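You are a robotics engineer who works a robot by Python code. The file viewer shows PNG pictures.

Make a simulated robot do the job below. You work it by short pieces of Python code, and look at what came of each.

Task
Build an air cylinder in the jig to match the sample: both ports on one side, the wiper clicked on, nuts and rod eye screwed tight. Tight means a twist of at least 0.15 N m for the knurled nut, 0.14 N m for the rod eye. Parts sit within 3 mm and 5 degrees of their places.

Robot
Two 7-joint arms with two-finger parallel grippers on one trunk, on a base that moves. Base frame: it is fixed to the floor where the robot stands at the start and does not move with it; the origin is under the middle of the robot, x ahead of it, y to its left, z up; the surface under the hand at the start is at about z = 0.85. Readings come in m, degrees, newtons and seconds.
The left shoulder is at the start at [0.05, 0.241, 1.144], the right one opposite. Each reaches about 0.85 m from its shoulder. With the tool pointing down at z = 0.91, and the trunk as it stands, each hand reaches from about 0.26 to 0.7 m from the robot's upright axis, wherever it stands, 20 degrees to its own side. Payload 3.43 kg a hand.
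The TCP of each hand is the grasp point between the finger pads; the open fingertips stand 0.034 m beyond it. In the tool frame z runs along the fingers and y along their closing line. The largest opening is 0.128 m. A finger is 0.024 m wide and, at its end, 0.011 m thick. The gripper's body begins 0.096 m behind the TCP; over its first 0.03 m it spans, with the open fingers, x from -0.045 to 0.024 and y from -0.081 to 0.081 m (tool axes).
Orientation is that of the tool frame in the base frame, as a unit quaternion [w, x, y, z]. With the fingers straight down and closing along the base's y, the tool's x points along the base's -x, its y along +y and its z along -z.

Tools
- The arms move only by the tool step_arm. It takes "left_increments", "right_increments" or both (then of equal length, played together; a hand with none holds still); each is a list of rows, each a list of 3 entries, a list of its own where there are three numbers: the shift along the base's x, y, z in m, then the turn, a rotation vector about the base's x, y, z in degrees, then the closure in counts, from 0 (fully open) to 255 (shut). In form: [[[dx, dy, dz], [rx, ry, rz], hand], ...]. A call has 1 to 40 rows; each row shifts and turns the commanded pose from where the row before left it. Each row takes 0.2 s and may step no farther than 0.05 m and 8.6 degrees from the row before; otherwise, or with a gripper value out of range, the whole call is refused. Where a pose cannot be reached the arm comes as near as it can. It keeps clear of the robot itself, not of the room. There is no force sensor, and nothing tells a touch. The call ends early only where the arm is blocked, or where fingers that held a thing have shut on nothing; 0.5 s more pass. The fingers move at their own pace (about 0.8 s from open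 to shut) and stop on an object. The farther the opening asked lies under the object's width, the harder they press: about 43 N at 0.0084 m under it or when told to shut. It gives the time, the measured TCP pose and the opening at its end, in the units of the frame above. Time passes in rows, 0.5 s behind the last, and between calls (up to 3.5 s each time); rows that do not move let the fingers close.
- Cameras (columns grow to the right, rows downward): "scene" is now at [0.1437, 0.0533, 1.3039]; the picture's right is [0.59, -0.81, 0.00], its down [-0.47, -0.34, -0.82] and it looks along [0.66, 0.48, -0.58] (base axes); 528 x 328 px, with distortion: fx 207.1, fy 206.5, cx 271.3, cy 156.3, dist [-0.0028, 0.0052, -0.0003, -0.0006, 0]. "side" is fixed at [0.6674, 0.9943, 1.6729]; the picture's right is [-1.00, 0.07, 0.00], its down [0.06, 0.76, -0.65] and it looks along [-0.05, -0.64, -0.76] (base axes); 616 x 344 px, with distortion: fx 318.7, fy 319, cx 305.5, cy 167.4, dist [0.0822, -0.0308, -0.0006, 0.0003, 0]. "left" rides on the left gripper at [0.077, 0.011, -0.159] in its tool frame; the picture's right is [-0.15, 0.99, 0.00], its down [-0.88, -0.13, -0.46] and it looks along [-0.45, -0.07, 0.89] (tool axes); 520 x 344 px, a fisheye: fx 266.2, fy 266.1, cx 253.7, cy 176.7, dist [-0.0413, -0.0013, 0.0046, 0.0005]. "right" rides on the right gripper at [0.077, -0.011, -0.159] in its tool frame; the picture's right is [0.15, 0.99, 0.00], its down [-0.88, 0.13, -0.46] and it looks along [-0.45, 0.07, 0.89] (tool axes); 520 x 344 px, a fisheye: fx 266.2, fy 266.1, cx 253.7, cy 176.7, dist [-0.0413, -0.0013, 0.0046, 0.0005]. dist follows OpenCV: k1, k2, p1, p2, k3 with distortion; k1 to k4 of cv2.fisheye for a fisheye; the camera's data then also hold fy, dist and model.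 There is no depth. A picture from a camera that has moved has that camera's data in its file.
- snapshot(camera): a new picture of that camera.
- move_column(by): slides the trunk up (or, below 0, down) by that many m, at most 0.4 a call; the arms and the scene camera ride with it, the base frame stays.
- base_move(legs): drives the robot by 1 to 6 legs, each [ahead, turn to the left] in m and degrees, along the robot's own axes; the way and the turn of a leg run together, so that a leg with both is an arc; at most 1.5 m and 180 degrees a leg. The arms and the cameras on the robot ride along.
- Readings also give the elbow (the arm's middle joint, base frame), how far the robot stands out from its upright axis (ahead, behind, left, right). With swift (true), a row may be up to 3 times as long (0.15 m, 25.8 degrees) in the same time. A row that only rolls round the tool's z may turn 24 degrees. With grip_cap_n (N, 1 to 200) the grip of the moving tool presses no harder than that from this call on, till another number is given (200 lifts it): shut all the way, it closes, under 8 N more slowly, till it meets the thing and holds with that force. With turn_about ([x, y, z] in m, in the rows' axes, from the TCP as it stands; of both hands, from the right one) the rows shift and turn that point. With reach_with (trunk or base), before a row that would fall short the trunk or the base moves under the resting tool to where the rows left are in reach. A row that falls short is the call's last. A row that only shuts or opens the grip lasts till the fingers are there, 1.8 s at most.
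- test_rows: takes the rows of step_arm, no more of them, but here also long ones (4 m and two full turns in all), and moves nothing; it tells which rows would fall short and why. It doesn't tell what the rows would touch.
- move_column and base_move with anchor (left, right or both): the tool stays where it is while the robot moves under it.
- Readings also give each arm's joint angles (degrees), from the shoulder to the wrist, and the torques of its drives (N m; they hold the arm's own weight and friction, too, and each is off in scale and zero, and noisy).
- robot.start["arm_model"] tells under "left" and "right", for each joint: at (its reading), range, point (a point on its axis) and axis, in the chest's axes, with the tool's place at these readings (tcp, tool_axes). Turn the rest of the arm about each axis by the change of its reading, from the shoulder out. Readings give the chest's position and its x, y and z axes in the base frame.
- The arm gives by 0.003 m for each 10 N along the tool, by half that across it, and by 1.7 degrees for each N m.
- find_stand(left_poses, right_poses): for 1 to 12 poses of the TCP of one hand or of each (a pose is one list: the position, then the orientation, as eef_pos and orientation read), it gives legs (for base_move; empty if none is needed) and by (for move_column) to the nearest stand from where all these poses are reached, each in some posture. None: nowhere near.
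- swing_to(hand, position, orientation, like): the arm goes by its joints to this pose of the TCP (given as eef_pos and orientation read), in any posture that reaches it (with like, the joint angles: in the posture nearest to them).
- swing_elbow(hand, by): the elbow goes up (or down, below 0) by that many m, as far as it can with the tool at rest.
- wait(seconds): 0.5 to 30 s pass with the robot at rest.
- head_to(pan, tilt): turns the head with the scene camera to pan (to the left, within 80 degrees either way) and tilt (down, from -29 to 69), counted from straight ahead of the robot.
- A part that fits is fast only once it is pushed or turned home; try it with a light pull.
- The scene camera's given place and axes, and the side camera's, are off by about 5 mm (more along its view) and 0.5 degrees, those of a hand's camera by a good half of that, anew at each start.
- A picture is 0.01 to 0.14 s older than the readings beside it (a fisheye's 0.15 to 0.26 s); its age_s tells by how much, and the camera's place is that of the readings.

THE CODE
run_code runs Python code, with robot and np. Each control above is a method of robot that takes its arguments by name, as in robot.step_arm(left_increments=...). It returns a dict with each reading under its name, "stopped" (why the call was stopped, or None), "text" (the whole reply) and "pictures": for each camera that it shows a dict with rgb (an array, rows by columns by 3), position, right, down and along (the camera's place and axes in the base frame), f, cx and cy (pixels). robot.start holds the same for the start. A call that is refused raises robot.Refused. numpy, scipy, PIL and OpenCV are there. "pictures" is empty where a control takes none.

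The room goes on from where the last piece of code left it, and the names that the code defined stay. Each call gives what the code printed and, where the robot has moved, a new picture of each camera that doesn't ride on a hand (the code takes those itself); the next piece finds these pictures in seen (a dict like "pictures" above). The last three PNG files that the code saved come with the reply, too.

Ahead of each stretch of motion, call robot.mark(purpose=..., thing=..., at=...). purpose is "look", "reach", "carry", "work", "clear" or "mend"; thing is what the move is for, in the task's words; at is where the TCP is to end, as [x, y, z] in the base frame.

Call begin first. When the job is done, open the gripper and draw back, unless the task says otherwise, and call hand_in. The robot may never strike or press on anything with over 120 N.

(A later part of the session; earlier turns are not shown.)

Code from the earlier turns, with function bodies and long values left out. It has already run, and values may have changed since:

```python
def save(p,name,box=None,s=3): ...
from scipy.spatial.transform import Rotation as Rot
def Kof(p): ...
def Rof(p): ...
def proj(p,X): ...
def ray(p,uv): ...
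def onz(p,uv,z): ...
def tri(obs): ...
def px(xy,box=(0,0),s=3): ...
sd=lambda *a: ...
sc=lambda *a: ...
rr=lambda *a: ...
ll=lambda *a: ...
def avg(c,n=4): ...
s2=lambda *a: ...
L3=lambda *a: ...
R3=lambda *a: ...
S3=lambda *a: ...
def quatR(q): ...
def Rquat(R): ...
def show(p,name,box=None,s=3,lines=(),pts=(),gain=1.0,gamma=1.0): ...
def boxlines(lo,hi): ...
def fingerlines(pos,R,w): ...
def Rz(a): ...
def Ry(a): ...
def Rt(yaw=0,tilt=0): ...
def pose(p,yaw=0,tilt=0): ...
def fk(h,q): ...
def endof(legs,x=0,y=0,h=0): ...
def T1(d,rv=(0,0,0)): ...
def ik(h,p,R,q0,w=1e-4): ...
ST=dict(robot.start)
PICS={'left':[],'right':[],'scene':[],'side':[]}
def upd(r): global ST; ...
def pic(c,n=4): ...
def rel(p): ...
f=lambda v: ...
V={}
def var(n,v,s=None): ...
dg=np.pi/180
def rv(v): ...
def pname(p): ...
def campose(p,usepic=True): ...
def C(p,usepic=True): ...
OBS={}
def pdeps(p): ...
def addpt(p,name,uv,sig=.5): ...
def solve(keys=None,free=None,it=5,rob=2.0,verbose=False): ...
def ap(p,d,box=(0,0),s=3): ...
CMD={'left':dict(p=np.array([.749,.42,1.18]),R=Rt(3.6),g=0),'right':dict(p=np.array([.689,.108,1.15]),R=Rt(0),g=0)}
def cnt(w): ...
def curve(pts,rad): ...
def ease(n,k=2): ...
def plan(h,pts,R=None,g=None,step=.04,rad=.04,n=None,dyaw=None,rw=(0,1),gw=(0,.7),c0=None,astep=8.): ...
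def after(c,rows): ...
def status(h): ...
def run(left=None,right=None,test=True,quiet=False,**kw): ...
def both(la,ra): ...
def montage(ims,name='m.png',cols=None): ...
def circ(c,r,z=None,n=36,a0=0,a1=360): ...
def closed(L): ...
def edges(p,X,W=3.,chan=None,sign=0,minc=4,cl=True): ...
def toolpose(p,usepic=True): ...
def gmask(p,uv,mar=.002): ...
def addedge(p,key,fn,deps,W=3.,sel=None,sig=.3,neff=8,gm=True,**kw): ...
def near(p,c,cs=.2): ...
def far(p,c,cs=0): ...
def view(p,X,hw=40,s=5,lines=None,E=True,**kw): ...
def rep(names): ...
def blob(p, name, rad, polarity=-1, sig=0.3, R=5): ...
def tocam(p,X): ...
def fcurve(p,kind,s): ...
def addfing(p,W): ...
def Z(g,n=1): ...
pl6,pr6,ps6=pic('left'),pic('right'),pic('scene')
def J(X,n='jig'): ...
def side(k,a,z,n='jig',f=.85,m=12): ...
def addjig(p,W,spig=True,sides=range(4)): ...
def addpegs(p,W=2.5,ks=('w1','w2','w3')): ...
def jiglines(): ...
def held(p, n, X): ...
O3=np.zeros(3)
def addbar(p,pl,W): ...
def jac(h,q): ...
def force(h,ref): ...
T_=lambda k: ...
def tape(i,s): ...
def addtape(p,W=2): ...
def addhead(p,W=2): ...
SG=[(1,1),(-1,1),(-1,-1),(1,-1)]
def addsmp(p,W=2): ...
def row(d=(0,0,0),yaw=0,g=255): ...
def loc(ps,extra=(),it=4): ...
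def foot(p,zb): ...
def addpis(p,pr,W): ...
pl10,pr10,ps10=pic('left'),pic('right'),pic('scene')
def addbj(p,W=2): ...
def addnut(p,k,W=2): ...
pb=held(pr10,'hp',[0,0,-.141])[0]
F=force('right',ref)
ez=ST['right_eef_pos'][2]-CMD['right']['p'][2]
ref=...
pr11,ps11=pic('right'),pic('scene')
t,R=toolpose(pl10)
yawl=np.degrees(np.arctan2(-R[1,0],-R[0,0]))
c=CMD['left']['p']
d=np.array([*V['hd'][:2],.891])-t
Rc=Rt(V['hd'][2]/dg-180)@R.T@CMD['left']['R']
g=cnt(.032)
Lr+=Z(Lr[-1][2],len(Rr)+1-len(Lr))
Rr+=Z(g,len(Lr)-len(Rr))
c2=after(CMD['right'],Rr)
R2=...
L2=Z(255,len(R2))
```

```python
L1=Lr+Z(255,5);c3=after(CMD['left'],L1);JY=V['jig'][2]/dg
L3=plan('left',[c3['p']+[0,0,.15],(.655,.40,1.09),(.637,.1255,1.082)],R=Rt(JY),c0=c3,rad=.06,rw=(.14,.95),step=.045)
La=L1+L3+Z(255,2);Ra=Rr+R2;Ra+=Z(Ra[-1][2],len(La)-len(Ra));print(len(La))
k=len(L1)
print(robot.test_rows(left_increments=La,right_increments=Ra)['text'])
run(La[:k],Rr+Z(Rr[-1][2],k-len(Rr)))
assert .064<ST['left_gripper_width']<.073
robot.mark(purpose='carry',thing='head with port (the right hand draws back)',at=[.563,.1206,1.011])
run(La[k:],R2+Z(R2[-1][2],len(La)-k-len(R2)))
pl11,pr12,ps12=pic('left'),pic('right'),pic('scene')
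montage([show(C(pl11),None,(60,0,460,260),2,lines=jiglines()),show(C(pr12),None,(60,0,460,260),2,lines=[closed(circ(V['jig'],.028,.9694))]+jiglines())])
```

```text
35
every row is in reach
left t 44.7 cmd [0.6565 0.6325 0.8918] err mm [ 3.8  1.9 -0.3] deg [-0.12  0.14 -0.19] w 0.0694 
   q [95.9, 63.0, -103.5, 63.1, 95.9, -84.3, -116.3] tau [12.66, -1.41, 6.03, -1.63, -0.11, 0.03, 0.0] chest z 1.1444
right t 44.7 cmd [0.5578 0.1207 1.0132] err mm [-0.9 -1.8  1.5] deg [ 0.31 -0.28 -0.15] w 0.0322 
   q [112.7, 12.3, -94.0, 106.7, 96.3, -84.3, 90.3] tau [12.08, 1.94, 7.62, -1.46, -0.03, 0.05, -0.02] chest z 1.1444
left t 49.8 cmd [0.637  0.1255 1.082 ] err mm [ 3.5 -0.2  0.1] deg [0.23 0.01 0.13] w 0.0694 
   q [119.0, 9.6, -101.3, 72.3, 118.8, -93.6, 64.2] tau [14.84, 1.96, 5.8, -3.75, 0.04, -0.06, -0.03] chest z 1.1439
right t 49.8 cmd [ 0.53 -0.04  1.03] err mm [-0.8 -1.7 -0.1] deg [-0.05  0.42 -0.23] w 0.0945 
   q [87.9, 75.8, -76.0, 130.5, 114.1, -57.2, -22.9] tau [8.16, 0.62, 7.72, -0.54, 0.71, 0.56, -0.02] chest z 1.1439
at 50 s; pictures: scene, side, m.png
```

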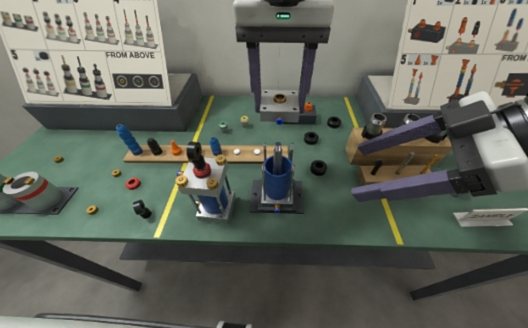

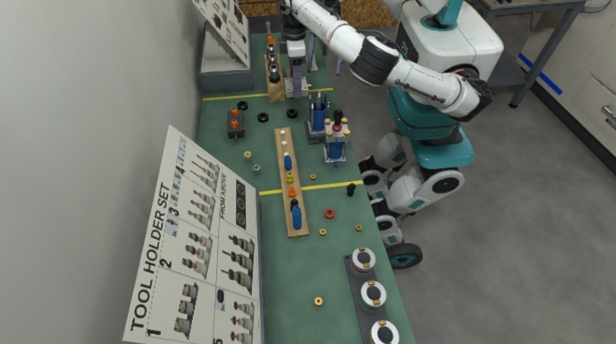

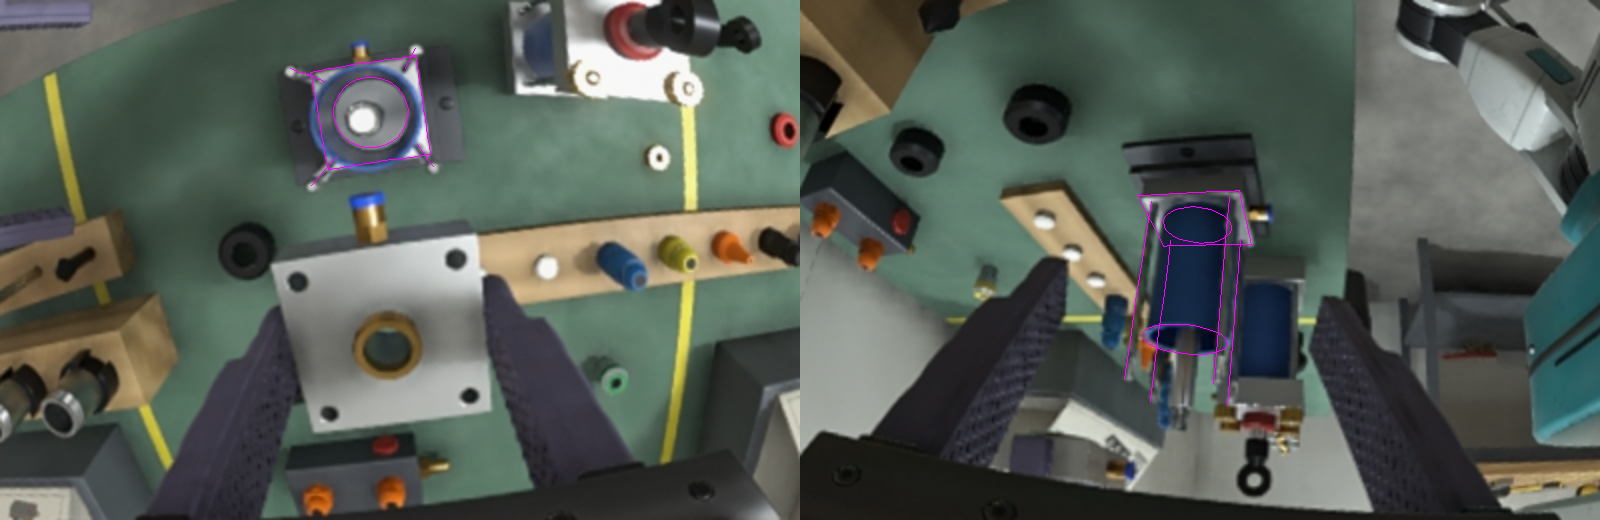

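```python
var('tie',[.027,1.006,.0026],[.001,.004,.001]);var('prod',[.563,.1206,1.0276],[.002,.002,.001])
def tietop(k): return J([V['tie'][0]*SG[k][0],V['tie'][0]*SG[k][1],V['tie'][1]])[0]
def addtie(p,ks=range(4),W=1.5,sel=False):
    for k in ks: addedge(p,'tie%d'%k,lambda k=k:circ(tietop(k),V['tie'][2],n=16),['jig','tie'],W,chan=(.33,.33,.33),sign=-1,minc=8,neff=4,sel=far(p,tietop(k),0.3) if sel else None)
var('hh',[0,0,.0135,0,0,0],[.003,.0002,.002,.4*dg,.2*dg,.2*dg]);var('hhG',[.0033,.006],[.001,.002])
def addhh(pl,W=2):
    for k in range(4):
        addedge(pl,'hole%d'%k,lambda k=k:held(pl,'hh',circ(np.r_[np.array(SG[k])*V['tie'][0],0],V['hhG'][0],n=16)),['hh','hhG','tie'],W,chan=(.33,.33,.33),sign=1,minc=8,neff=5,gm=False)
    for k in(0,2):
        addedge(pl,'hhs%d'%k,lambda k=k:held(pl,'hh',np.c_[np.full(12,V['hdG'][0]),np.linspace(-.03,.03,12),np.zeros(12)]@Rz(90*k).T),['hh','hdG'],W,cl=False,chan=(.5,0,.5),sign=-1,minc=8,neff=2)
    addedge(pl,'hboss',lambda:held(pl,'hh',circ(O3,V['boss'][0],V['hhG'][1],a0=-80,a1=80,n=16)),['hh','hhG','boss'],W,cl=False,chan=(0,0,1),sign=1,neff=3)
def addprod(p,W=2): addedge(p,'prod',lambda:circ(V['prod'],V['hpG'][2],n=24),['prod','hpG'],W,chan=(.33,.33,.33),sign=-1,minc=8,neff=5)
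for k in list(OBS):
    if k[1].startswith('rod_'): OBS.pop(k)
for W in(4,2,1.5):
    addhh(pl11,W);addtape(pl11,W);addpegs(pl11,ks=('w3',));addtie(pl11,W=min(W,2));addprod(pl11);addjig(pl11,2)
    addjig(pr12,W,sides=(0,2,3));addpegs(pr12,ks=('w1','w3'));addtape(pr12,W);addbj(pr12,2)
    addtie(pr11,[1]);addtie(pr10,[1]);addtie(pl6,[2])
    loc([pl11,pr12,pr11,pr10,pl6],['hh','hhG','tie','prod'])
SD=solve(it=3)
rep(['m_left','m_right','jig','jigG','tie','prod','bj','hh','hhG','hdG',pname(pl11),pname(pr12)]);print(V['hh'][3:]/dg,V['jig'][2]/dg)
def partpose(p,n):
    X=held(p,n,np.r_[[O3],np.eye(3)]);return X[0],(X[1:]-X[0]).T
t,R=partpose(pl11,'hh');print(t,Rot.from_matrix(R).as_rotvec(degrees=True),toolpose(pl11)[0],CMD['left']['p'])
montage([view(pl11,V['prod'],45,5),view(pl11,t,(60,56),4),view(pr12,V['prod']-[0.02,0,.02],(55,45),5,lines=[closed(circ(tietop(k),.003)) for k in range(4)]+[closed(circ(V['prod'],.005))],gamma=.8)])
```

```text
m_left [ 1.1 -4.   0.7] [ 0.08 -0.29  0.21] [0.2 0.4 0.5]
m_right [-1.3 -0.   9.3] [ 0.05 -0.14 -0.15] [0.2 0.4 0.6]
jig [0.5627 0.1205 0.0636] [0.6 0.5 2. ]
jigG [0.0349 0.8776 0.0243 0.882  0.027 ] [0.1 0.6 1.  5.  2. ]
tie [0.0271 1.0042 0.002 ] [0.1 0.6 0.1]
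prod [0.5635 0.1216 1.0276] [0.6 0.5 1. ]
bj [0.5635 0.1208 0.9698] [0.6 0.6 0.7]
hh [-0.001  -0.0001  0.0139  0.0008  0.0014 -0.0018] [0.4 0.1 0.7 4.8 3.1 1.9]
hhG [0.0035 0.0063] [0.1 0.5]
hdG [0.0352 0.8774] [0.1 0.7]
p_left15 [-0.6  0.1 -0.2] [ 0.06  0.01 -0.01] [0.4 0.3 0.4]
p_right16 [ 0.9 -0.5  0.3] [-0.01  0.   -0.08] [0.5 0.6 0.6]
[ 0.0476  0.0831 -0.1055] 3.641639300565936
[0.6402 0.1247 1.0676] [0.4233 0.1466 3.6254] [0.6392 0.1246 1.0815] [0.637  0.1255 1.082 ]
at 50 s; pictures: m.png
```

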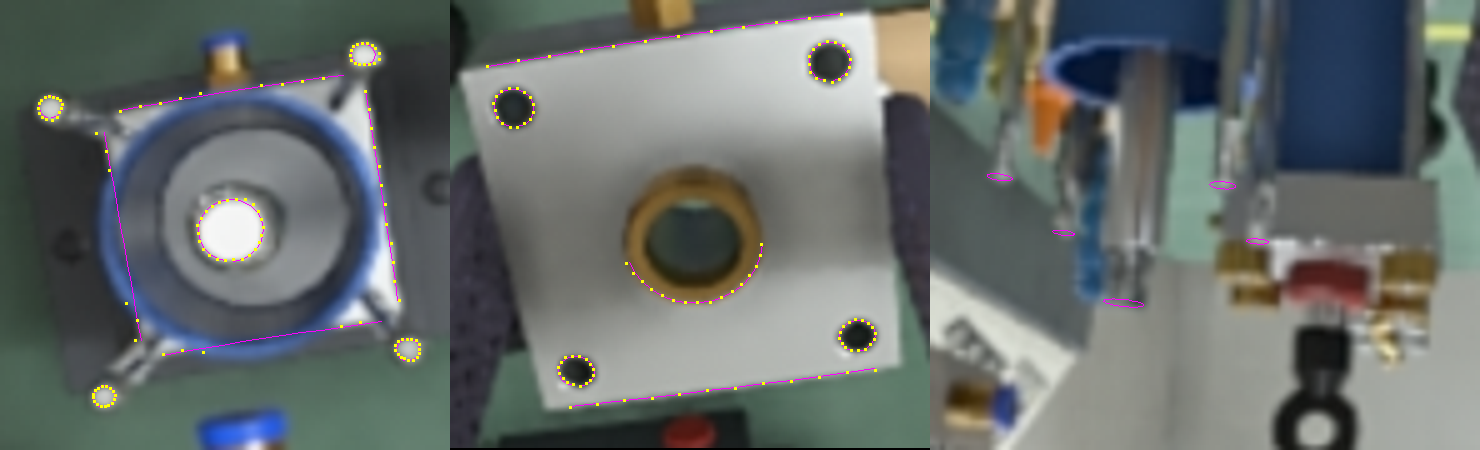

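```python
def aim(pl,n,target,Rtarget=None,pt=(0,0,0),h='left',gain=1.):
    # command that puts the held part's point pt at target with orientation Rtarget
    t,R=partpose(pl,n);tt,_=toolpose(pl);c=pl['rd']['cmd'][h]
    dR=np.eye(3) if Rtarget is None else rv(gain*Rot.from_matrix(Rtarget@R.T).as_rotvec())
    X=t+R@np.array(pt,float);newt=np.array(target)-dR@(X-tt)
    return c['p']+newt-tt,dR@c['R']
JC=V['jig'][:2].copy();JY=V['jig'][2]/dg
p1,R1=aim(pl11,'hh',[JC[0]+.0003,JC[1]+.0004,1.0195],Rz(JY),(0,0,-.028))
run(plan('left',[[p1[0],p1[1],1.08],p1],R=R1,step=.02,rad=.006)+Z(255,2))
def lookhead():
    pl,pr,ps=pic('left'),pic('right'),pic('scene')
    for W in(3,1.5):
        addhh(pl,W);addtape(pl,W);addjig(pl,W,sides=(2,));addsmp(pl,W);addpegs(pl,ks=('w3',));addbj(pl,2);addnut(pl,'nutA')
        addjig(pr,W,sides=(0,2,3));addpegs(pr,ks=('w1','w3'));addtape(pr,W);addbj(pr,2)
        loc([pl,pr])
    t,R=partpose(pl,'hh');print('top',t,'bottom-JC',(t+R@[0,0,-.028]-[*V['jig'][:2],0])*1e3,Rot.from_matrix(R).as_rotvec(degrees=True),'tool err',(toolpose(pl)[0]-CMD['left']['p'])*1e3);rep([pname(pl)])
    L=[held(pl,'hh',l) for l in boxlines((-.035,-.035,-.028),(.035,.035,0))]+jiglines()[5:]
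    montage([view(pl,t,(110,110),3),view(pr,t-[0,0,.03],(55,55),6,lines=L,gamma=.8)])
    return pl,pr,ps
pl12,pr13,ps13=lookhead()
```

```text
left t 51.7 cmd [0.5598 0.1218 1.0619] err mm [ 2.   0.6 -0.5] deg [0.19 0.04 0.11] w 0.0694 
   q [121.9, 15.8, -100.4, 94.2, 120.4, -86.9, 78.4] tau [12.55, 0.89, 6.1, -3.98, -0.01, 0.01, -0.01] chest z 1.1444
top [0.5616 0.1221 1.0477] bottom-JC [  -1.1525    1.5464 1019.6574] [-0.0945 -0.0079  3.6794] tool err [ 0.7574  0.3416 -0.3925]
p_left16 [-0.8  0.2 -0.2] [ 0.03  0.02 -0.  ] [0.3 0.4 0.3]
at 52 s; pictures: scene, side, m.png
```

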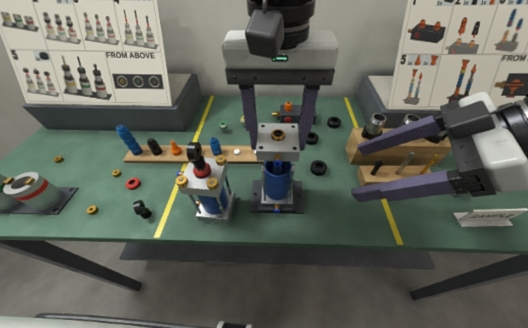

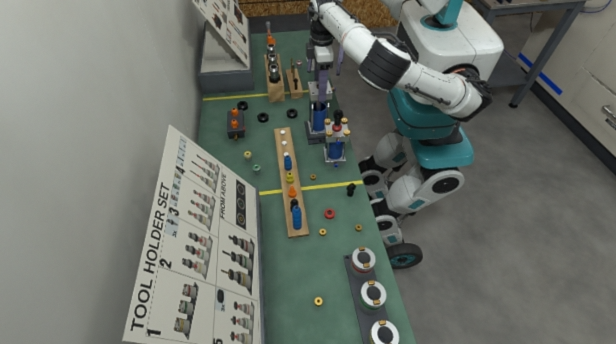

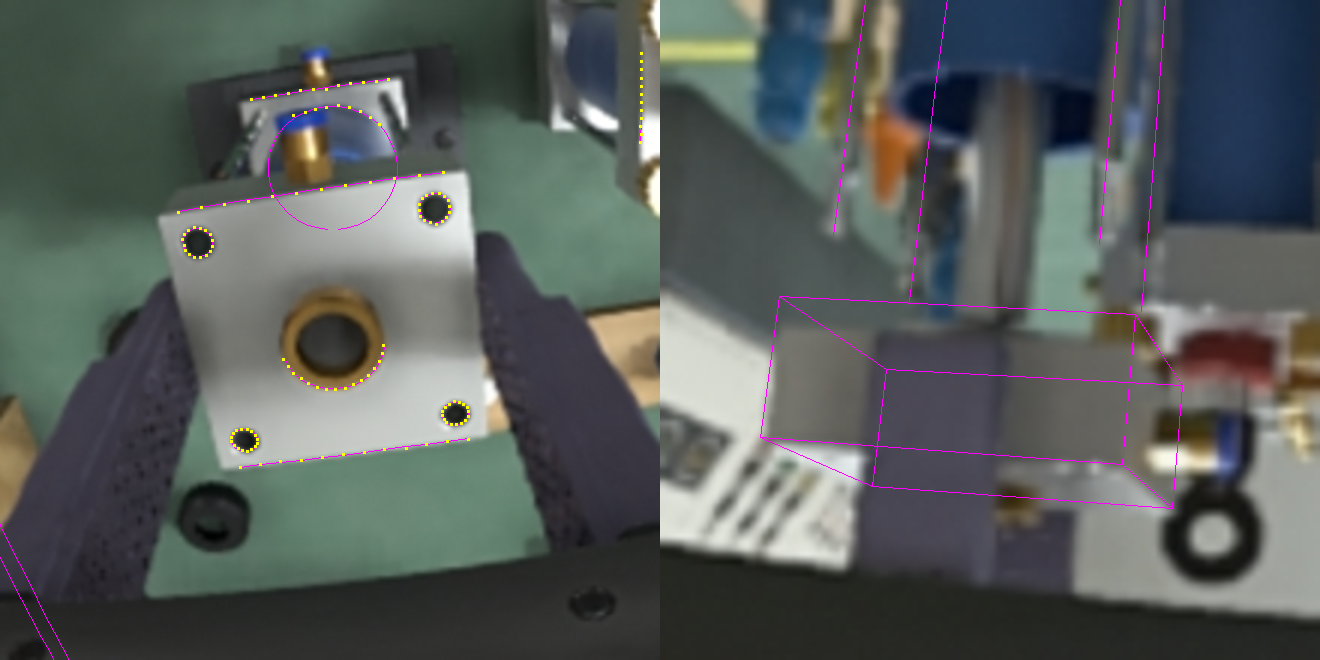

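```python
ref=dict(ST)
p1,R1=aim(pl12,'hh',[JC[0]+.0003,JC[1]+.0004,1.0015],Rz(JY),(0,0,-.028),gain=.5)
c=CMD['left']['p']
run(plan('left',[[p1[0],p1[1],c[2]-.001],p1],R=R1,step=.005,rad=.001)+Z(255,2));print(force('left',ref))
pl13,pr14,ps14=lookhead()
```

```text
left t 53.4 cmd [0.5612 0.1207 1.0438] err mm [ 1.7 -1.2 -0.5] deg [0.15 0.03 0.13] w 0.0694 
   q [120.3, 15.6, -101.3, 95.2, 118.7, -85.2, 79.0] tau [13.3, 1.48, 6.47, -4.0, 0.06, 0.08, -0.03] chest z 1.1444
[-0.2 -0.1  1.4]
top [0.5635 0.1207 1.0296] bottom-JC [   0.7327    0.1375 1001.5793] [-0.0572  0.0052  3.7529] tool err [ 1.1964  0.0848 -0.3131]
p_left17 [-1.4  0.   0.4] [0.03 0.05 0.06] [0.3 0.4 0.3]
at 53 s; pictures: scene, side, m.png
```

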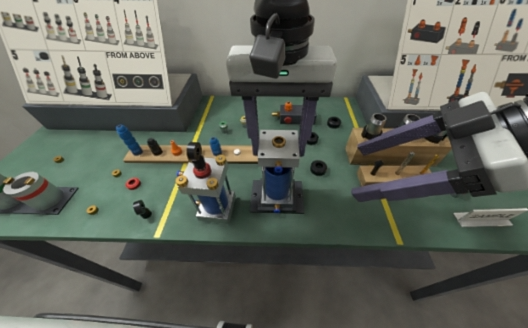

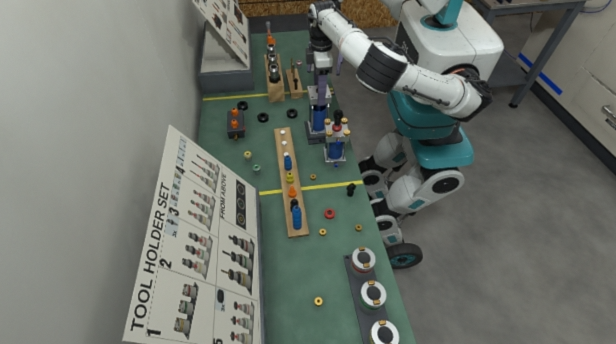

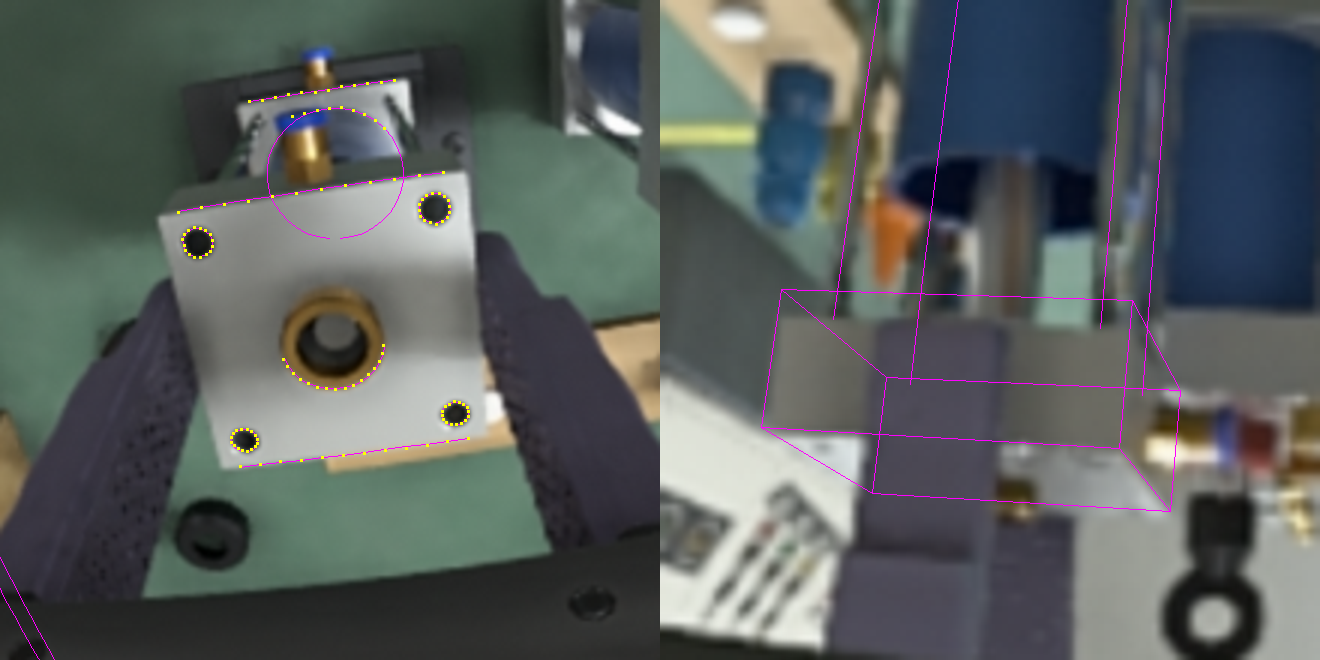

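```python
ref=dict(ST)
run([row((-.5,-.1,-1.2)),row((0,0,-2.5)),row((0,0,-3.5)),row((0,0,-3.5))]);F=force('left',ref);print(F)
if F[2]>-7:
    c=CMD['left']['p']
    run(plan('left',[c-[0,0,1.0296-.0107-.9875]],step=.007)+Z(255,2));print(force('left',ref))
pl14,pr15,ps15=lookhead()
```

```text
left t 54.5 cmd [0.5607 0.1206 1.0331] err mm [ 2.4 -0.2 -0.2] deg [0.15 0.03 0.13] w 0.0694 
   q [119.4, 15.7, -101.9, 96.1, 117.7, -84.1, 79.6] tau [12.66, 1.53, 6.37, -3.66, 0.03, 0.1, -0.01] chest z 1.1444
[-0.1 -0.1 -1. ]
left t 56.4 cmd [0.5607 0.1206 1.0017] err mm [ 1.9 -0.3  3.7] deg [0.03 0.14 0.13] w 0.0694 
   q [117.3, 15.7, -104.0, 98.0, 115.5, -80.8, 80.5] tau [10.32, -0.17, 4.26, -2.27, 0.09, 0.18, 0.0] chest z 1.1442
[-0.7 -0.7 -8.9]
top [0.5621 0.1204 0.9919] bottom-JC [ -0.6972  -0.245  963.9146] [-0.2389  0.116   3.6258] tool err [ 0.3433 -0.0601  4.1236]
p_left18 [-0.5  1.1 -0.5] [ 0.09 -0.02  0.07] [0.3 0.3 0.3]
at 56 s; pictures: scene, side, m.png
```

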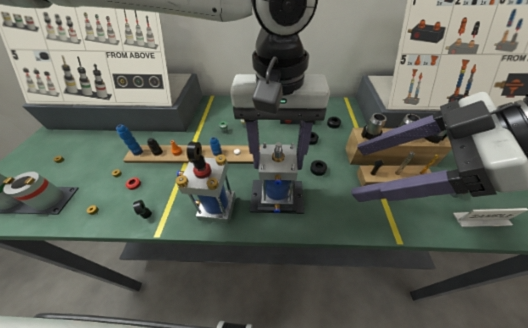

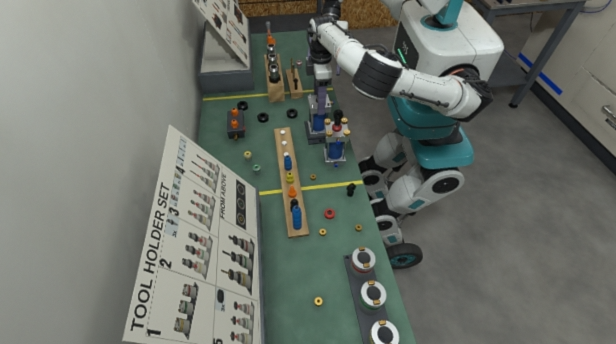

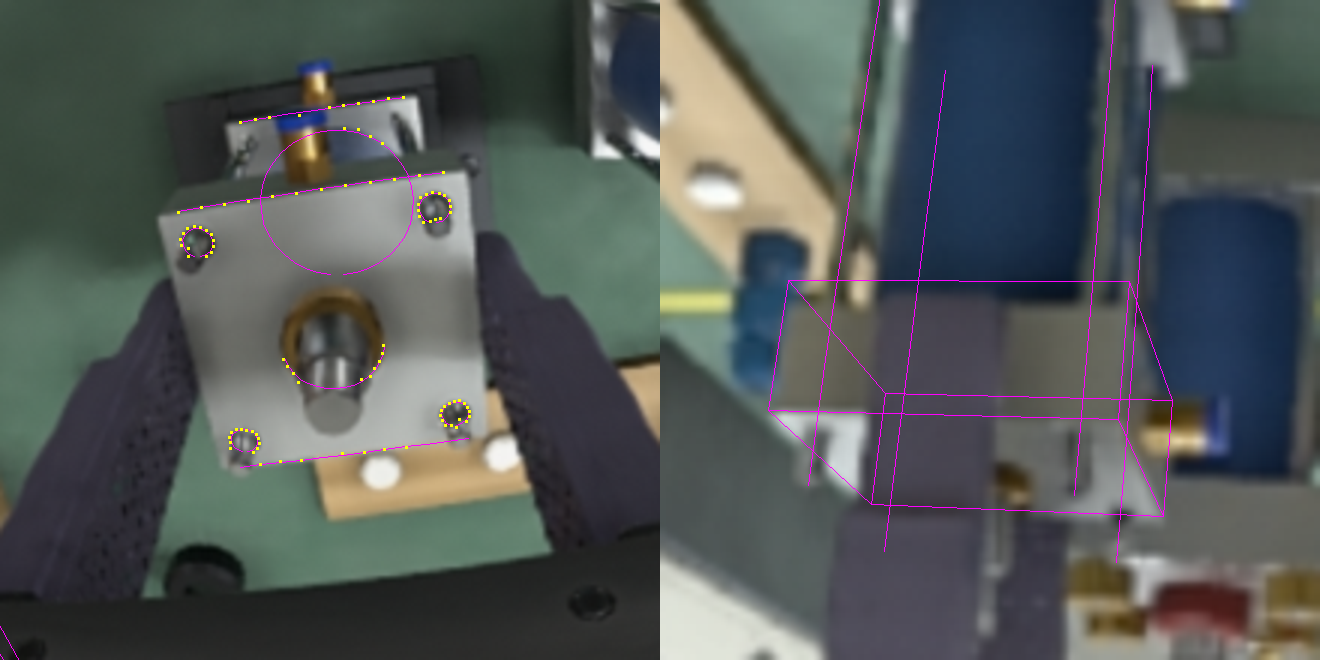

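```python
for k in list(OBS):
    if k[0]==pname(pl14) and (k[1].startswith('hole') or k[1]=='hboss'): OBS.pop(k)
robot.mark(purpose='clear',thing='head with port',at=[0.563,0.121,1.09])
g=cnt(.085)
run([row((0,0,3.5)),row(g=g),row(g=g)],quiet=True)
c=CMD['left']['p'];nA=V['nutA'];ERR=np.array([.0012,0,-.0004])
robot.mark(purpose='reach',thing='knurled nut',at=[nA[0],nA[1],.885])
run(plan('left',[c+[0,0,.09],(.612,.26,1.10),(nA[0],nA[1],1.06),np.array([nA[0],nA[1],.915])-ERR],dyaw=12-JY,g=cnt(.042),gw=(.12,1),rad=.035,step=.04)+Z(cnt(.042),2))
def looknut(k):
    pl=pic('left')
    for W in(3,1.5):
        addtape(pl,W);addfing(pl,2);addpegs(pl);print(addnut(pl,k,W))
        loc([pl],[k])
    t,R=toolpose(pl);print('nut',V[k],'tool',t,R[:,2],'err',(t-CMD['left']['p'])*1e3);rep([pname(pl)])
    return pl
pl15=looknut('nutA');pr16=pic('right',8)
for W in(3,1.5): addjig(pr16,W,sides=(0,2,3));addpegs(pr16,ks=('w1','w3'));addtape(pr16,W);addbj(pr16,2);loc([pr16])
montage([view(pl15,V['nutA'],(50,50),6),view(pr16,V['prod']-[0.01,0,.035],(60,50),6,lines=[],gamma=.8)])
```

```text
left t 60.8 cmd [0.5982 0.3395 0.9154] err mm [ 0.9  0.6 -1.6] deg [ 0.37 -0.02 -0.19] w 0.0425 
   q [109.8, 49.5, -114.3, 107.4, 99.5, -77.7, 65.7] tau [11.11, -1.53, 5.74, -1.5, -0.06, 0.07, -0.01] chest z 1.1447
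[-0.3 -0.1]
[0.1 0.1]
nut [0.6034 0.3396 0.8506] tool [0.5992 0.34   0.914 ] [ 0.002   0.0009 -1.    ] err [ 1.0133  0.4239 -1.431 ]
p_left19 [0.4 0.2 0.6] [-0.01 -0.02  0.  ] [0.5 0.3 0.4]
at 61 s; pictures: scene, side, m.png
```

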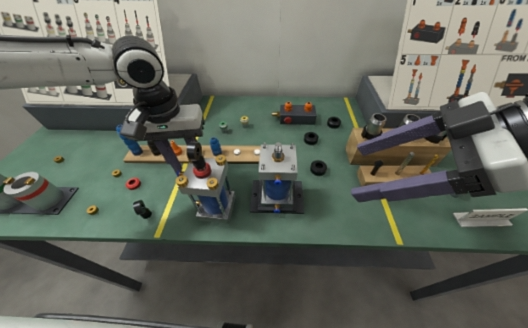

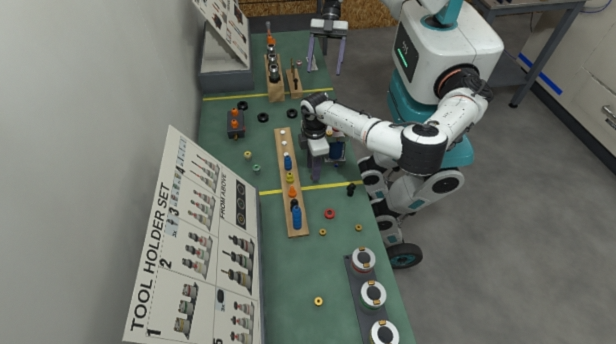

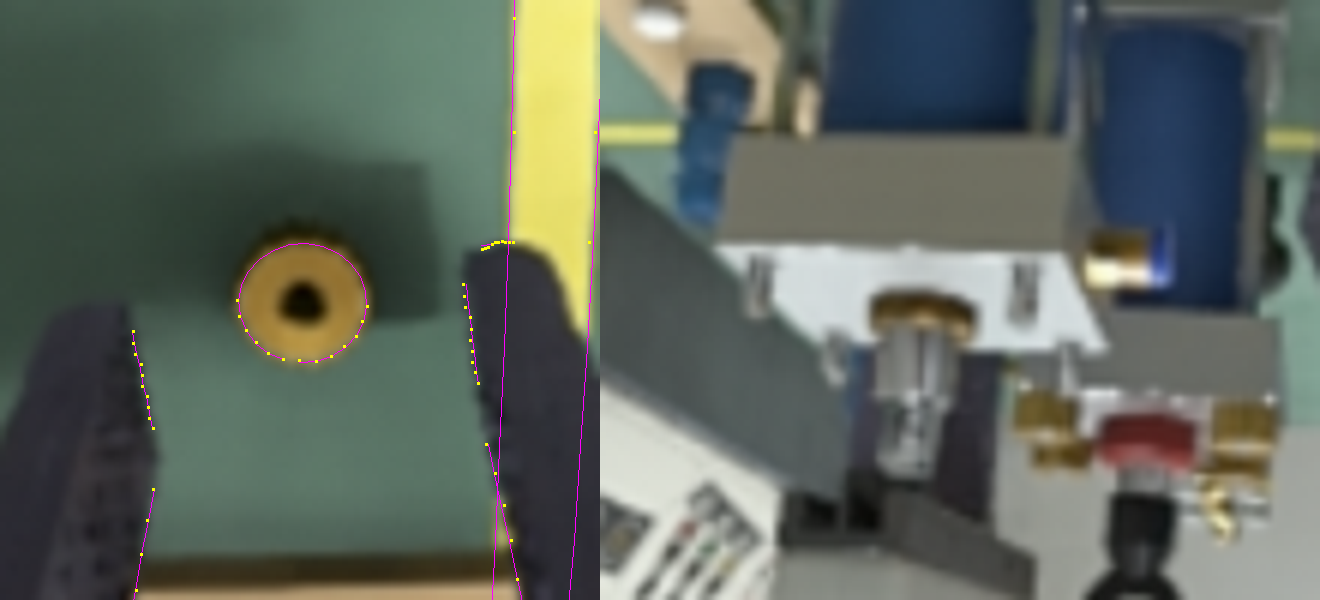

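```python
var('nutH',.0095,.002)
for k in 'ABCD':
    OBS[('x','nh'+k)]=dict(deps=['nut'+k,'nutH','ztab'],f=lambda k=k:(V['nut'+k][2:]-V['nutH']-V['ztab'])/1e-4)
V['nutA'][:]=[.5998,.3394,.859];var('nutR',[.0092,.003,.0095],[.002,.001,.002])
def addnut(p,k,W=2,close=False):
    n=addedge(p,k+'o',lambda:circ(V[k],V['nutR'][0],n=24),[k,'nutR'],W,chan=(.7,.3,-.3),sign=-1,minc=10,neff=5)
    if close:
        addedge(p,k+'i',lambda:circ(V[k],V['nutR'][1],n=16),[k,'nutR'],min(W,2),chan=(.7,.3,0),sign=1,minc=10,neff=5);OBS.pop((pname(p),k),None)
    elif n: blob(p,k,.003,R=2,sig=.25)
for W in(2,1.5):
    addnut(pl15,'nutA',W,True);addnut(pl10,'nutD',W,True);addnut(pl10,'nutB',W,True)
    for p in[PICS['left'][i] for i in(0,1,2)]+[pl6,pl11]:
        for k in 'ABCD':
            if not(p is pl11 and k!='A'): addnut(p,'nut'+k,W)
    SD=solve(it=3)
rep(['m_left','fing','ztab','nutH','nutR','nutA','nutB','nutC','nutD','jig','tie','hdG','smpG'])
t,R=toolpose(pl15);print(t,R[:,2],t-CMD['left']['p']);print(partpose(pl14,'hh')[0])
```

```text
m_left [ 1.1 -4.2  0.5] [ 0.08 -0.29  0.22] [0.1 0.4 0.5]
fing [-0.0115  0.0005  0.0337  0.0004  0.0122] [0.3 0.1 0.5 0.1 0.3]
ztab [0.8486] [0.5]
nutH [0.0107] [0.3]
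nutR [0.0094 0.0031 0.0095] [0.1 0.1 2. ]
nutA [0.5994 0.3394 0.8594] [0.6 0.5 0.5]
nutB [0.5898 0.5429 0.8594] [0.6 0.6 0.6]
nutC [0.4855 0.5358 0.8594] [0.6 0.6 0.6]
nutD [0.6206 0.7302 0.8594] [0.8 0.7 0.6]
jig [0.5627 0.1205 0.0635] [0.5 0.5 1.8]
tie [0.0271 1.0041 0.002 ] [0.1 0.6 0.1]
hdG [0.0352 0.8773] [0.1 0.6]
smpG [0.9857 0.0095 0.997 ] [ 0.5  2.  10. ]
[0.599  0.3399 0.9142] [ 0.002   0.0009 -1.    ] [ 0.0009  0.0004 -0.0012]
[0.5621 0.1204 0.9917]
at 61 s; pictures: none, as the robot has not moved
```

```python
def yawof(R): return np.degrees(np.arctan2(-R[1,0],-R[0,0]))
def grab(pl,xy,z=.885,dyaw=0):
    t,R=toolpose(pl);tip=t+R[:,2]*.029;c=CMD['left']['p'];d=np.r_[np.array(xy[:2])-tip[:2],z-t[2]];g=CMD['left']['g']
    run(plan('left',[c+[d[0],d[1],d[2]*.3],c+d],step=.012,rad=.005,dyaw=dyaw)+Z(g)+Z(255,2))
grab(pl15,V['nutA'])
var('hn',[0,0,.0256,0,0],[.002,.0002,.0007,.5*dg,.2*dg])
def addhn(pl,W=2):
    addedge(pl,'hno',lambda:held(pl,'hn',circ(O3,V['nutR'][0],n=24)),['hn'],W,chan=(.7,.3,-.3),sign=-1,minc=10,neff=5,sel=np.abs(np.sin(np.linspace(0,2*np.pi,24,endpoint=False)))<.75,gm=False)
    addedge(pl,'hni',lambda:held(pl,'hn',circ(O3,V['nutR'][1],n=16)),['hn'],min(W,2),chan=(.7,.3,0),sign=1,minc=8,neff=5,gm=False)
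assert .016<ST['left_gripper_width']<.022
T=tietop(3);c=CMD['left']['p']
hov=np.array([T[0],T[1],1.0041+.036+.006])-[.001,0,-.0004]
rows=plan('left',[c+[.003,0,.19],(.62,.20,1.085),(hov[0]+.003,hov[1],1.08),hov],dyaw=88-yawof(CMD['left']['R']),rw=(.35,.95),rad=.04,step=.045)+Z(255,2)
robot.mark(purpose='carry',thing='knurled nut',at=[T[0],T[1],1.04])
run(rows)
pl16,pr17,ps17=pic('left'),pic('right'),pic('scene')
montage([view(pl16,T,(110,90),3.5,lines=[closed(circ(tietop(k),.002)) for k in range(4)]),view(pr17,V['prod']-[0.0,0,.025],(55,50),6,lines=[],gamma=.8)])
```

```text
left t 62.9 cmd [0.5985 0.339  0.8862] err mm [ 1.1 -0.1 -0.9] deg [ 0.26 -0.03 -0.19] w 0.0165 
   q [106.4, 49.0, -115.2, 107.2, 96.6, -74.7, 66.6] tau [11.19, -2.06, 5.72, -1.55, 0.01, -0.07, -0.02] chest z 1.1447
left t 67.1 cmd [0.5905 0.0952 1.0465] err mm [ 1.6 -1.3 -1.8] deg [ 0.28  0.13 -0.11] w 0.0165 
   q [125.8, 6.8, -111.3, 84.3, 127.3, -80.4, 155.1] tau [11.83, 1.85, 4.71, -3.99, -0.08, 0.09, 0.03] chest z 1.1446
at 67 s; pictures: scene, side, m.png
```

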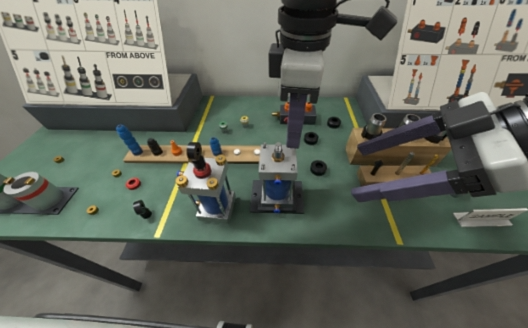

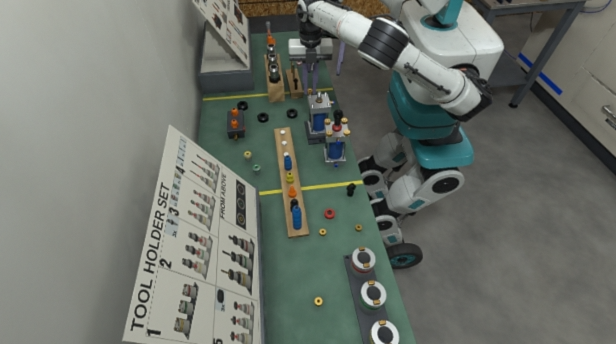

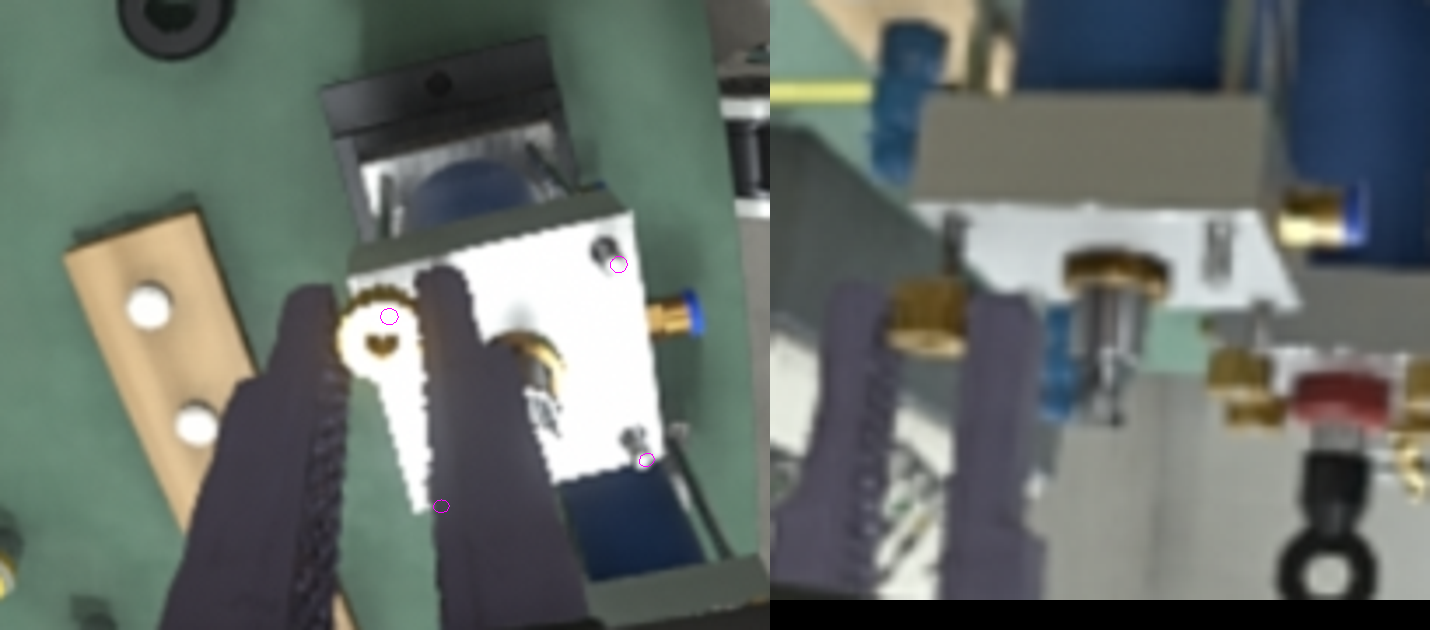

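```python
var('hj',[.5623,.1204,JY*dg],[.0004,.0004,.5*dg]);var('hjz',.9917,.0005)
def addhj(p,W=2,sides=range(4)):
    b='b_'+pname(p)
    if b not in V: var(b,0,.0002)
    for k in sides: addedge(p,'hj%d'%k,lambda k=k:side(k,V['hdG'][0]+V[b][0],V['hjz'][0],n='hj',m=20),['hj','hjz','hdG',b],W,cl=False,chan=(.5,0,.5),sign=-1,minc=10,neff=4)
    return b
def addfo(p,pl,W=2):
    # outer near edges of the left fingers, as silhouettes in another camera
    w=pl['rd']['left_gripper_width']/2;t,R=toolpose(pl);o=R.T@(C(p)['position']-t)
    for s in(1,-1):
        cs=[(a*.012,b*(w+.011)) for a in(1,-1) for b in(1,-1)]
        cc=max(cs,key=lambda c:s*(o[0]*c[1]-o[1]*c[0])/np.hypot(o[0]-c[0],o[1]-c[1]))
        def fn(cc=cc): return tocam(pl,np.c_[np.full(10,cc[0]-np.sign(cc[0])*V['fo'][0]),np.full(10,cc[1]-np.sign(cc[1])*V['fo'][0]),np.linspace(.004,.028,10)])
        addedge(p,'fo%d'%s,fn,['fo','m_left',pname(pl)],W,cl=False,minc=5,neff=3)
var('fo',.0005,.001)
def rodline(k,z0=.994,z1=1.003): 
    T=tietop(k);return np.array([[T[0],T[1],z] for z in np.linspace(z0,z1,6)])
for W in(3,1.5):
    bs=[addhj(pl16,W,(1,2,3)),addhj(pr16,W,(0,2,3)),addhj(pr17,W,(2,3)),addhj(pl14,W,(0,2))]
    addpegs(pl16,ks=('w1','w2'));addjig(pl16,2,sides=(3,));addtape(pl16,W);addhn(pl16,2)
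    addjig(pr17,W,sides=(0,2,3));addpegs(pr17,ks=('w1','w3'));addtape(pr17,W);addbj(pr17,2)
    loc([pl16,pr16,pr17,pl14],bs+['hn','hj','hjz'])
SD=solve(it=3)
rep(['m_left','hn','hj','hjz','jig',pname(pl16),pname(pr17)]+bs)
NH=.0105
t,R=partpose(pl16,'hn');print((t+R@[0,0,-NH]-tietop(3))*1e3,Rot.from_matrix(R).as_rotvec(degrees=True),toolpose(pl16)[0]-CMD['left']['p'],toolpose(pl16)[1][:,2])
def nutlines(pl): return [closed(held(pl,'hn',circ(O3,.0094,z))) for z in(0,-NH)]+[rodline(k,.992,1.0041) for k in range(4)]+[side(k,V['hdG'][0],V['hjz'][0],n='hj') for k in range(4)]
montage([view(pl16,[.563,.12,1.0],(80,65),4.5,lines=nutlines(pl16)),view(pr17,V['prod']-[0.0,0,.025],(50,36),8,lines=nutlines(pl16),gamma=.8)])
```

```text
m_left [ 1.1 -4.3  0.7] [ 0.09 -0.29  0.2 ] [0.1 0.3 0.4]
hn [-0.0004  0.      0.0255 -0.0004 -0.    ] [0.4 0.1 0.7 8.6 3.5]
hj [0.5623 0.1206 0.0651] [0.3 0.3 3.4]
hjz [0.9919] [0.4]
jig [0.5627 0.1203 0.0637] [0.3 0.4 1.8]
p_left20 [-1.  -0.3  0.5] [0.02 0.01 0.04] [0.4 0.5 0.5]
p_right21 [ 0.6 -0.1  0.1] [-0.02 -0.01 -0.06] [0.4 0.6 0.5]
b_p_left20 [-0.0001] [0.2]
b_p_right20 [0.0001] [0.1]
b_p_right21 [-0.] [0.2]
b_p_left18 [-0.] [0.1]
[ 0.4027 -1.0301  5.2167] [ 0.1367 -0.4112 88.0219] [ 0.0013 -0.0018 -0.0014] [ 0.0031  0.0057 -1.    ]
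at 67 s; pictures: m.png
```

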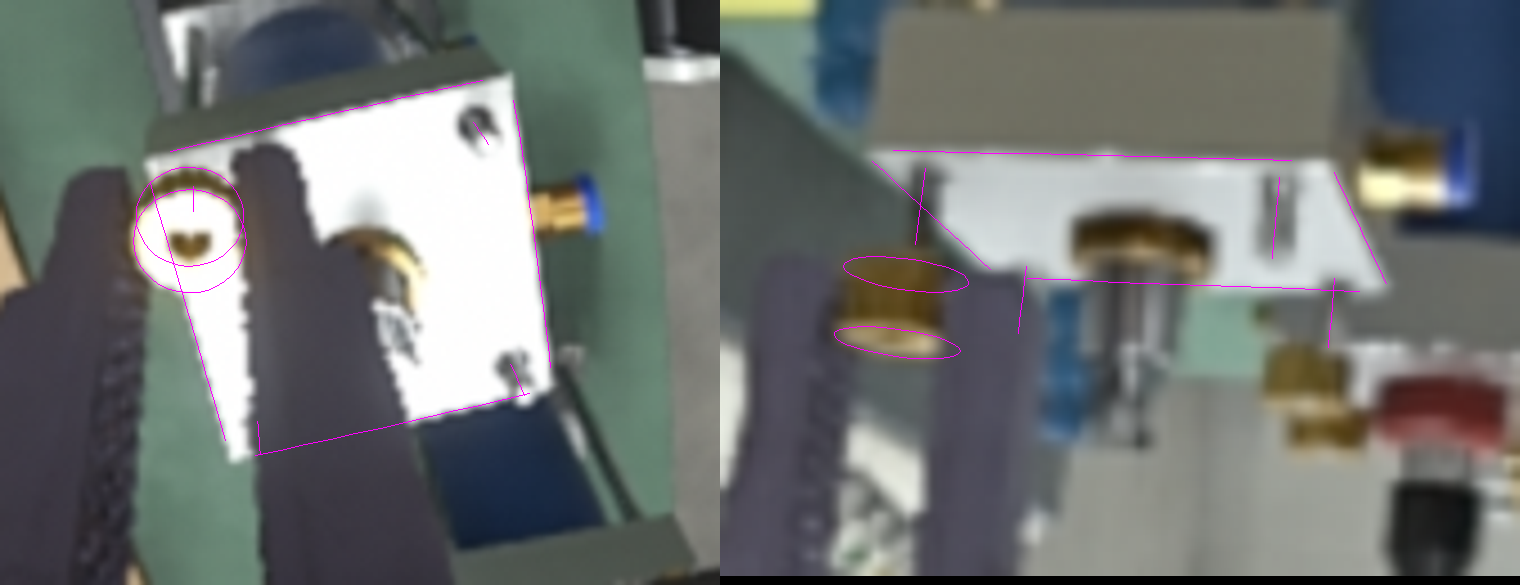

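```python
ref=dict(ST);T=tietop(3)
p1,R1=aim(pl16,'hn',T-[0,0,.003],Rz(88),(0,0,-NH));c=CMD['left']['p']
run(plan('left',[[p1[0],p1[1],c[2]-.001],p1],R=R1,step=.003,rad=.001)+Z(255,2));print(force('left',ref))
def lookjig(k,showit=True,n='hn',H=None):
    pl,pr=pic('left'),pic('right')
    for W in(3,1.5):
        bs=[addhj(pl,W),addhj(pr,W,(2,3))];addtape(pl,W);addpegs(pl,ks=('w3',))
        addjig(pr,W,sides=(0,2,3));addpegs(pr,ks=('w1','w3'));addtape(pr,W)
        loc([pl,pr],bs)
    t,R=partpose(pl,'hn');tt,RR=toolpose(pl)
    print('nut bottom - rod top mm',np.round((t+R@[0,0,-NH]-tietop(k))*1e3,1),'tool',tt,np.round(RR[:2,2]/dg,2),'yaw',round(yawof(RR),1),'err',np.round((tt-CMD['left']['p'])*1e3,1))
    if showit: montage([view(pl,(tietop(k)+[.563,.12,1.0])/2,(70,60),3,lines=nutlines(pl)),view(pr,V['prod']-[0.0,0,.025],(50,30),6,lines=[],gamma=.8)])
    return pl,pr
pl17,pr18=lookjig(3)
```

```text
left t 68.4 cmd [0.5902 0.0964 1.0383] err mm [ 2.8 -0.7 -0.7] deg [-0.1   0.05 -0.09] w 0.0165 
   q [125.3, 7.8, -111.5, 85.8, 126.6, -78.9, 155.4] tau [11.97, 2.33, 3.79, -3.89, -0.32, -0.6, 0.0] chest z 1.1446
[-0.1  3.1  0.1]
nut bottom - rod top mm [-0.1  0.3 -1.8] tool [0.5913 0.0951 1.038 ] [ 0.22 -0.38] yaw 87.9 err [ 1.1 -1.3 -0.2]
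at 68 s; pictures: scene, side, m.png
```

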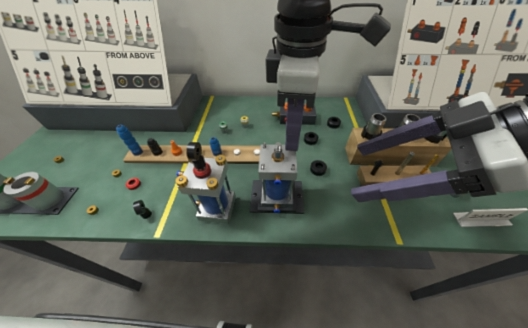

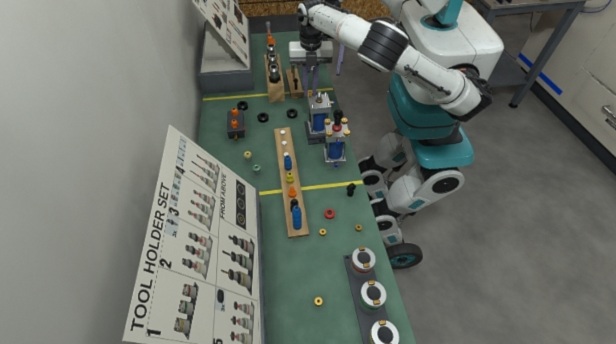

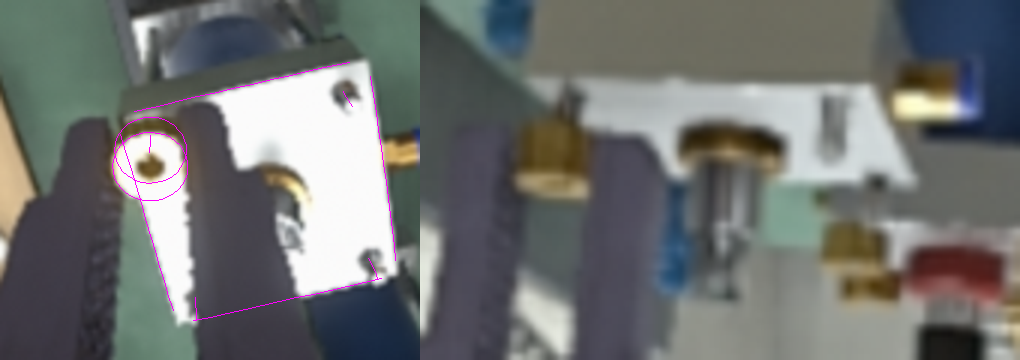

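```python
def roll(ang,feed=0.,g=255,stepa=23.,c0=None,xy=(0,0),k=1):
    # ang>0: clockwise seen from above (about the tool's z); feed in mm downward
    c=c0 or CMD['left'];ax=c['R'][:,2]
    for n in range(1,60):
        u=np.diff(ease(n,k))
        if u.max()*abs(ang)<=stepa: break
    return [[[xy[0]*1e-3*x,xy[1]*1e-3*x,-feed*1e-3*x],(ax*ang*x).tolist(),int(g)] for x in u]
def brief():
    c=CMD['left'];R=quatR(ST['left_orientation'])
    print('t',ST['t'],'cmdz %.4f'%c['p'][2],'z',ST['left_eef_pos'][2],'err',np.round((np.array(ST['left_eef_pos'])-c['p'])*1e3,1),np.round(Rot.from_matrix(R@c['R'].T).as_rotvec(degrees=True),2),'w',ST['left_gripper_width'],'j7',ST['left_joint angles'][6],'tau7',ST['left_joint torques'][6],'F',force('left',ref))
robot.mark(purpose='work',thing='knurled nut',at=[T[0],T[1],1.028])
run([row((0,-.5,-1.5))],quiet=True);brief()
try: run(roll(150,.6)+Z(255),quiet=True)
except robot.Refused as e: print(e)
brief()
pl17,pr18=lookjig(3)
```

```text
t 68.8 cmdz 1.0368 z 1.0365 err [ 1.4  0.5 -0.3] [ 0.07  0.21 -0.09] w 0.0165 j7 155.4 tau7 -0.05 F [1.6 1.8 0.9]
t 71.2 cmdz 1.0362 z 1.0362 err [ 2.4 -0.5  0. ] [-0.07 -0.29  0.17] w 0.0165 j7 12.9 tau7 0.04 F [-1.6 -0.9  2.4]
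nut bottom - rod top mm [ 0.5  0.1 -4.1] tool [0.5914 0.0956 1.0358] [ 0.53 -0.31] yaw -61.8 err [ 1.2 -0.4 -0.4]
at 71 s; pictures: scene, side, m.png
```

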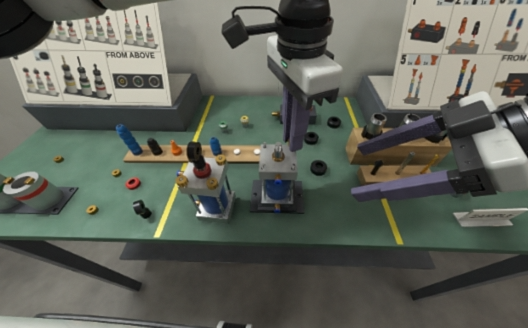

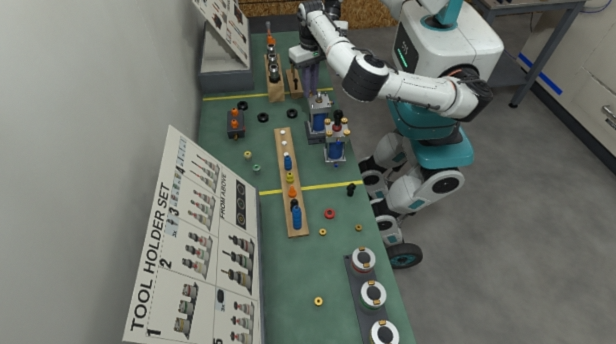

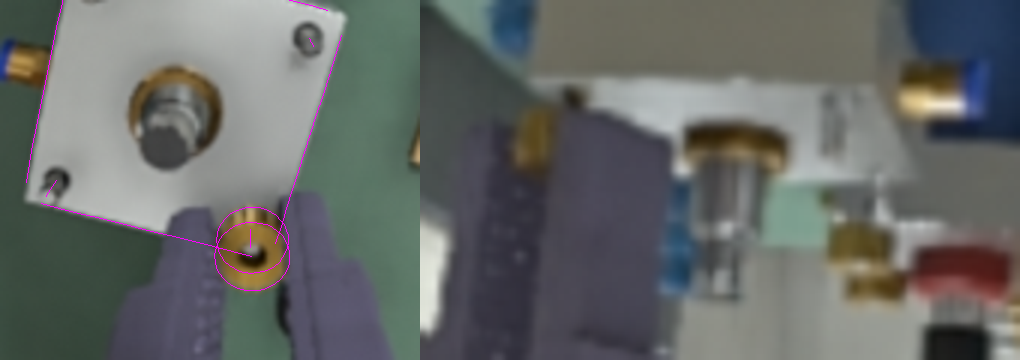

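```python
run([row((-.2,0,-1.5)),row((0,0,-1.5)),row((0,0,-1))],quiet=True);brief()
```

```text
t 72.0 cmdz 1.0322 z 1.0339 err [ 2.5 -0.1  1.7] [-0.11 -0.13  0.17] w 0.0165 j7 13.0 tau7 0.03 F [-1.7 -1.5  0.2]
at 72 s; pictures: scene, side
```

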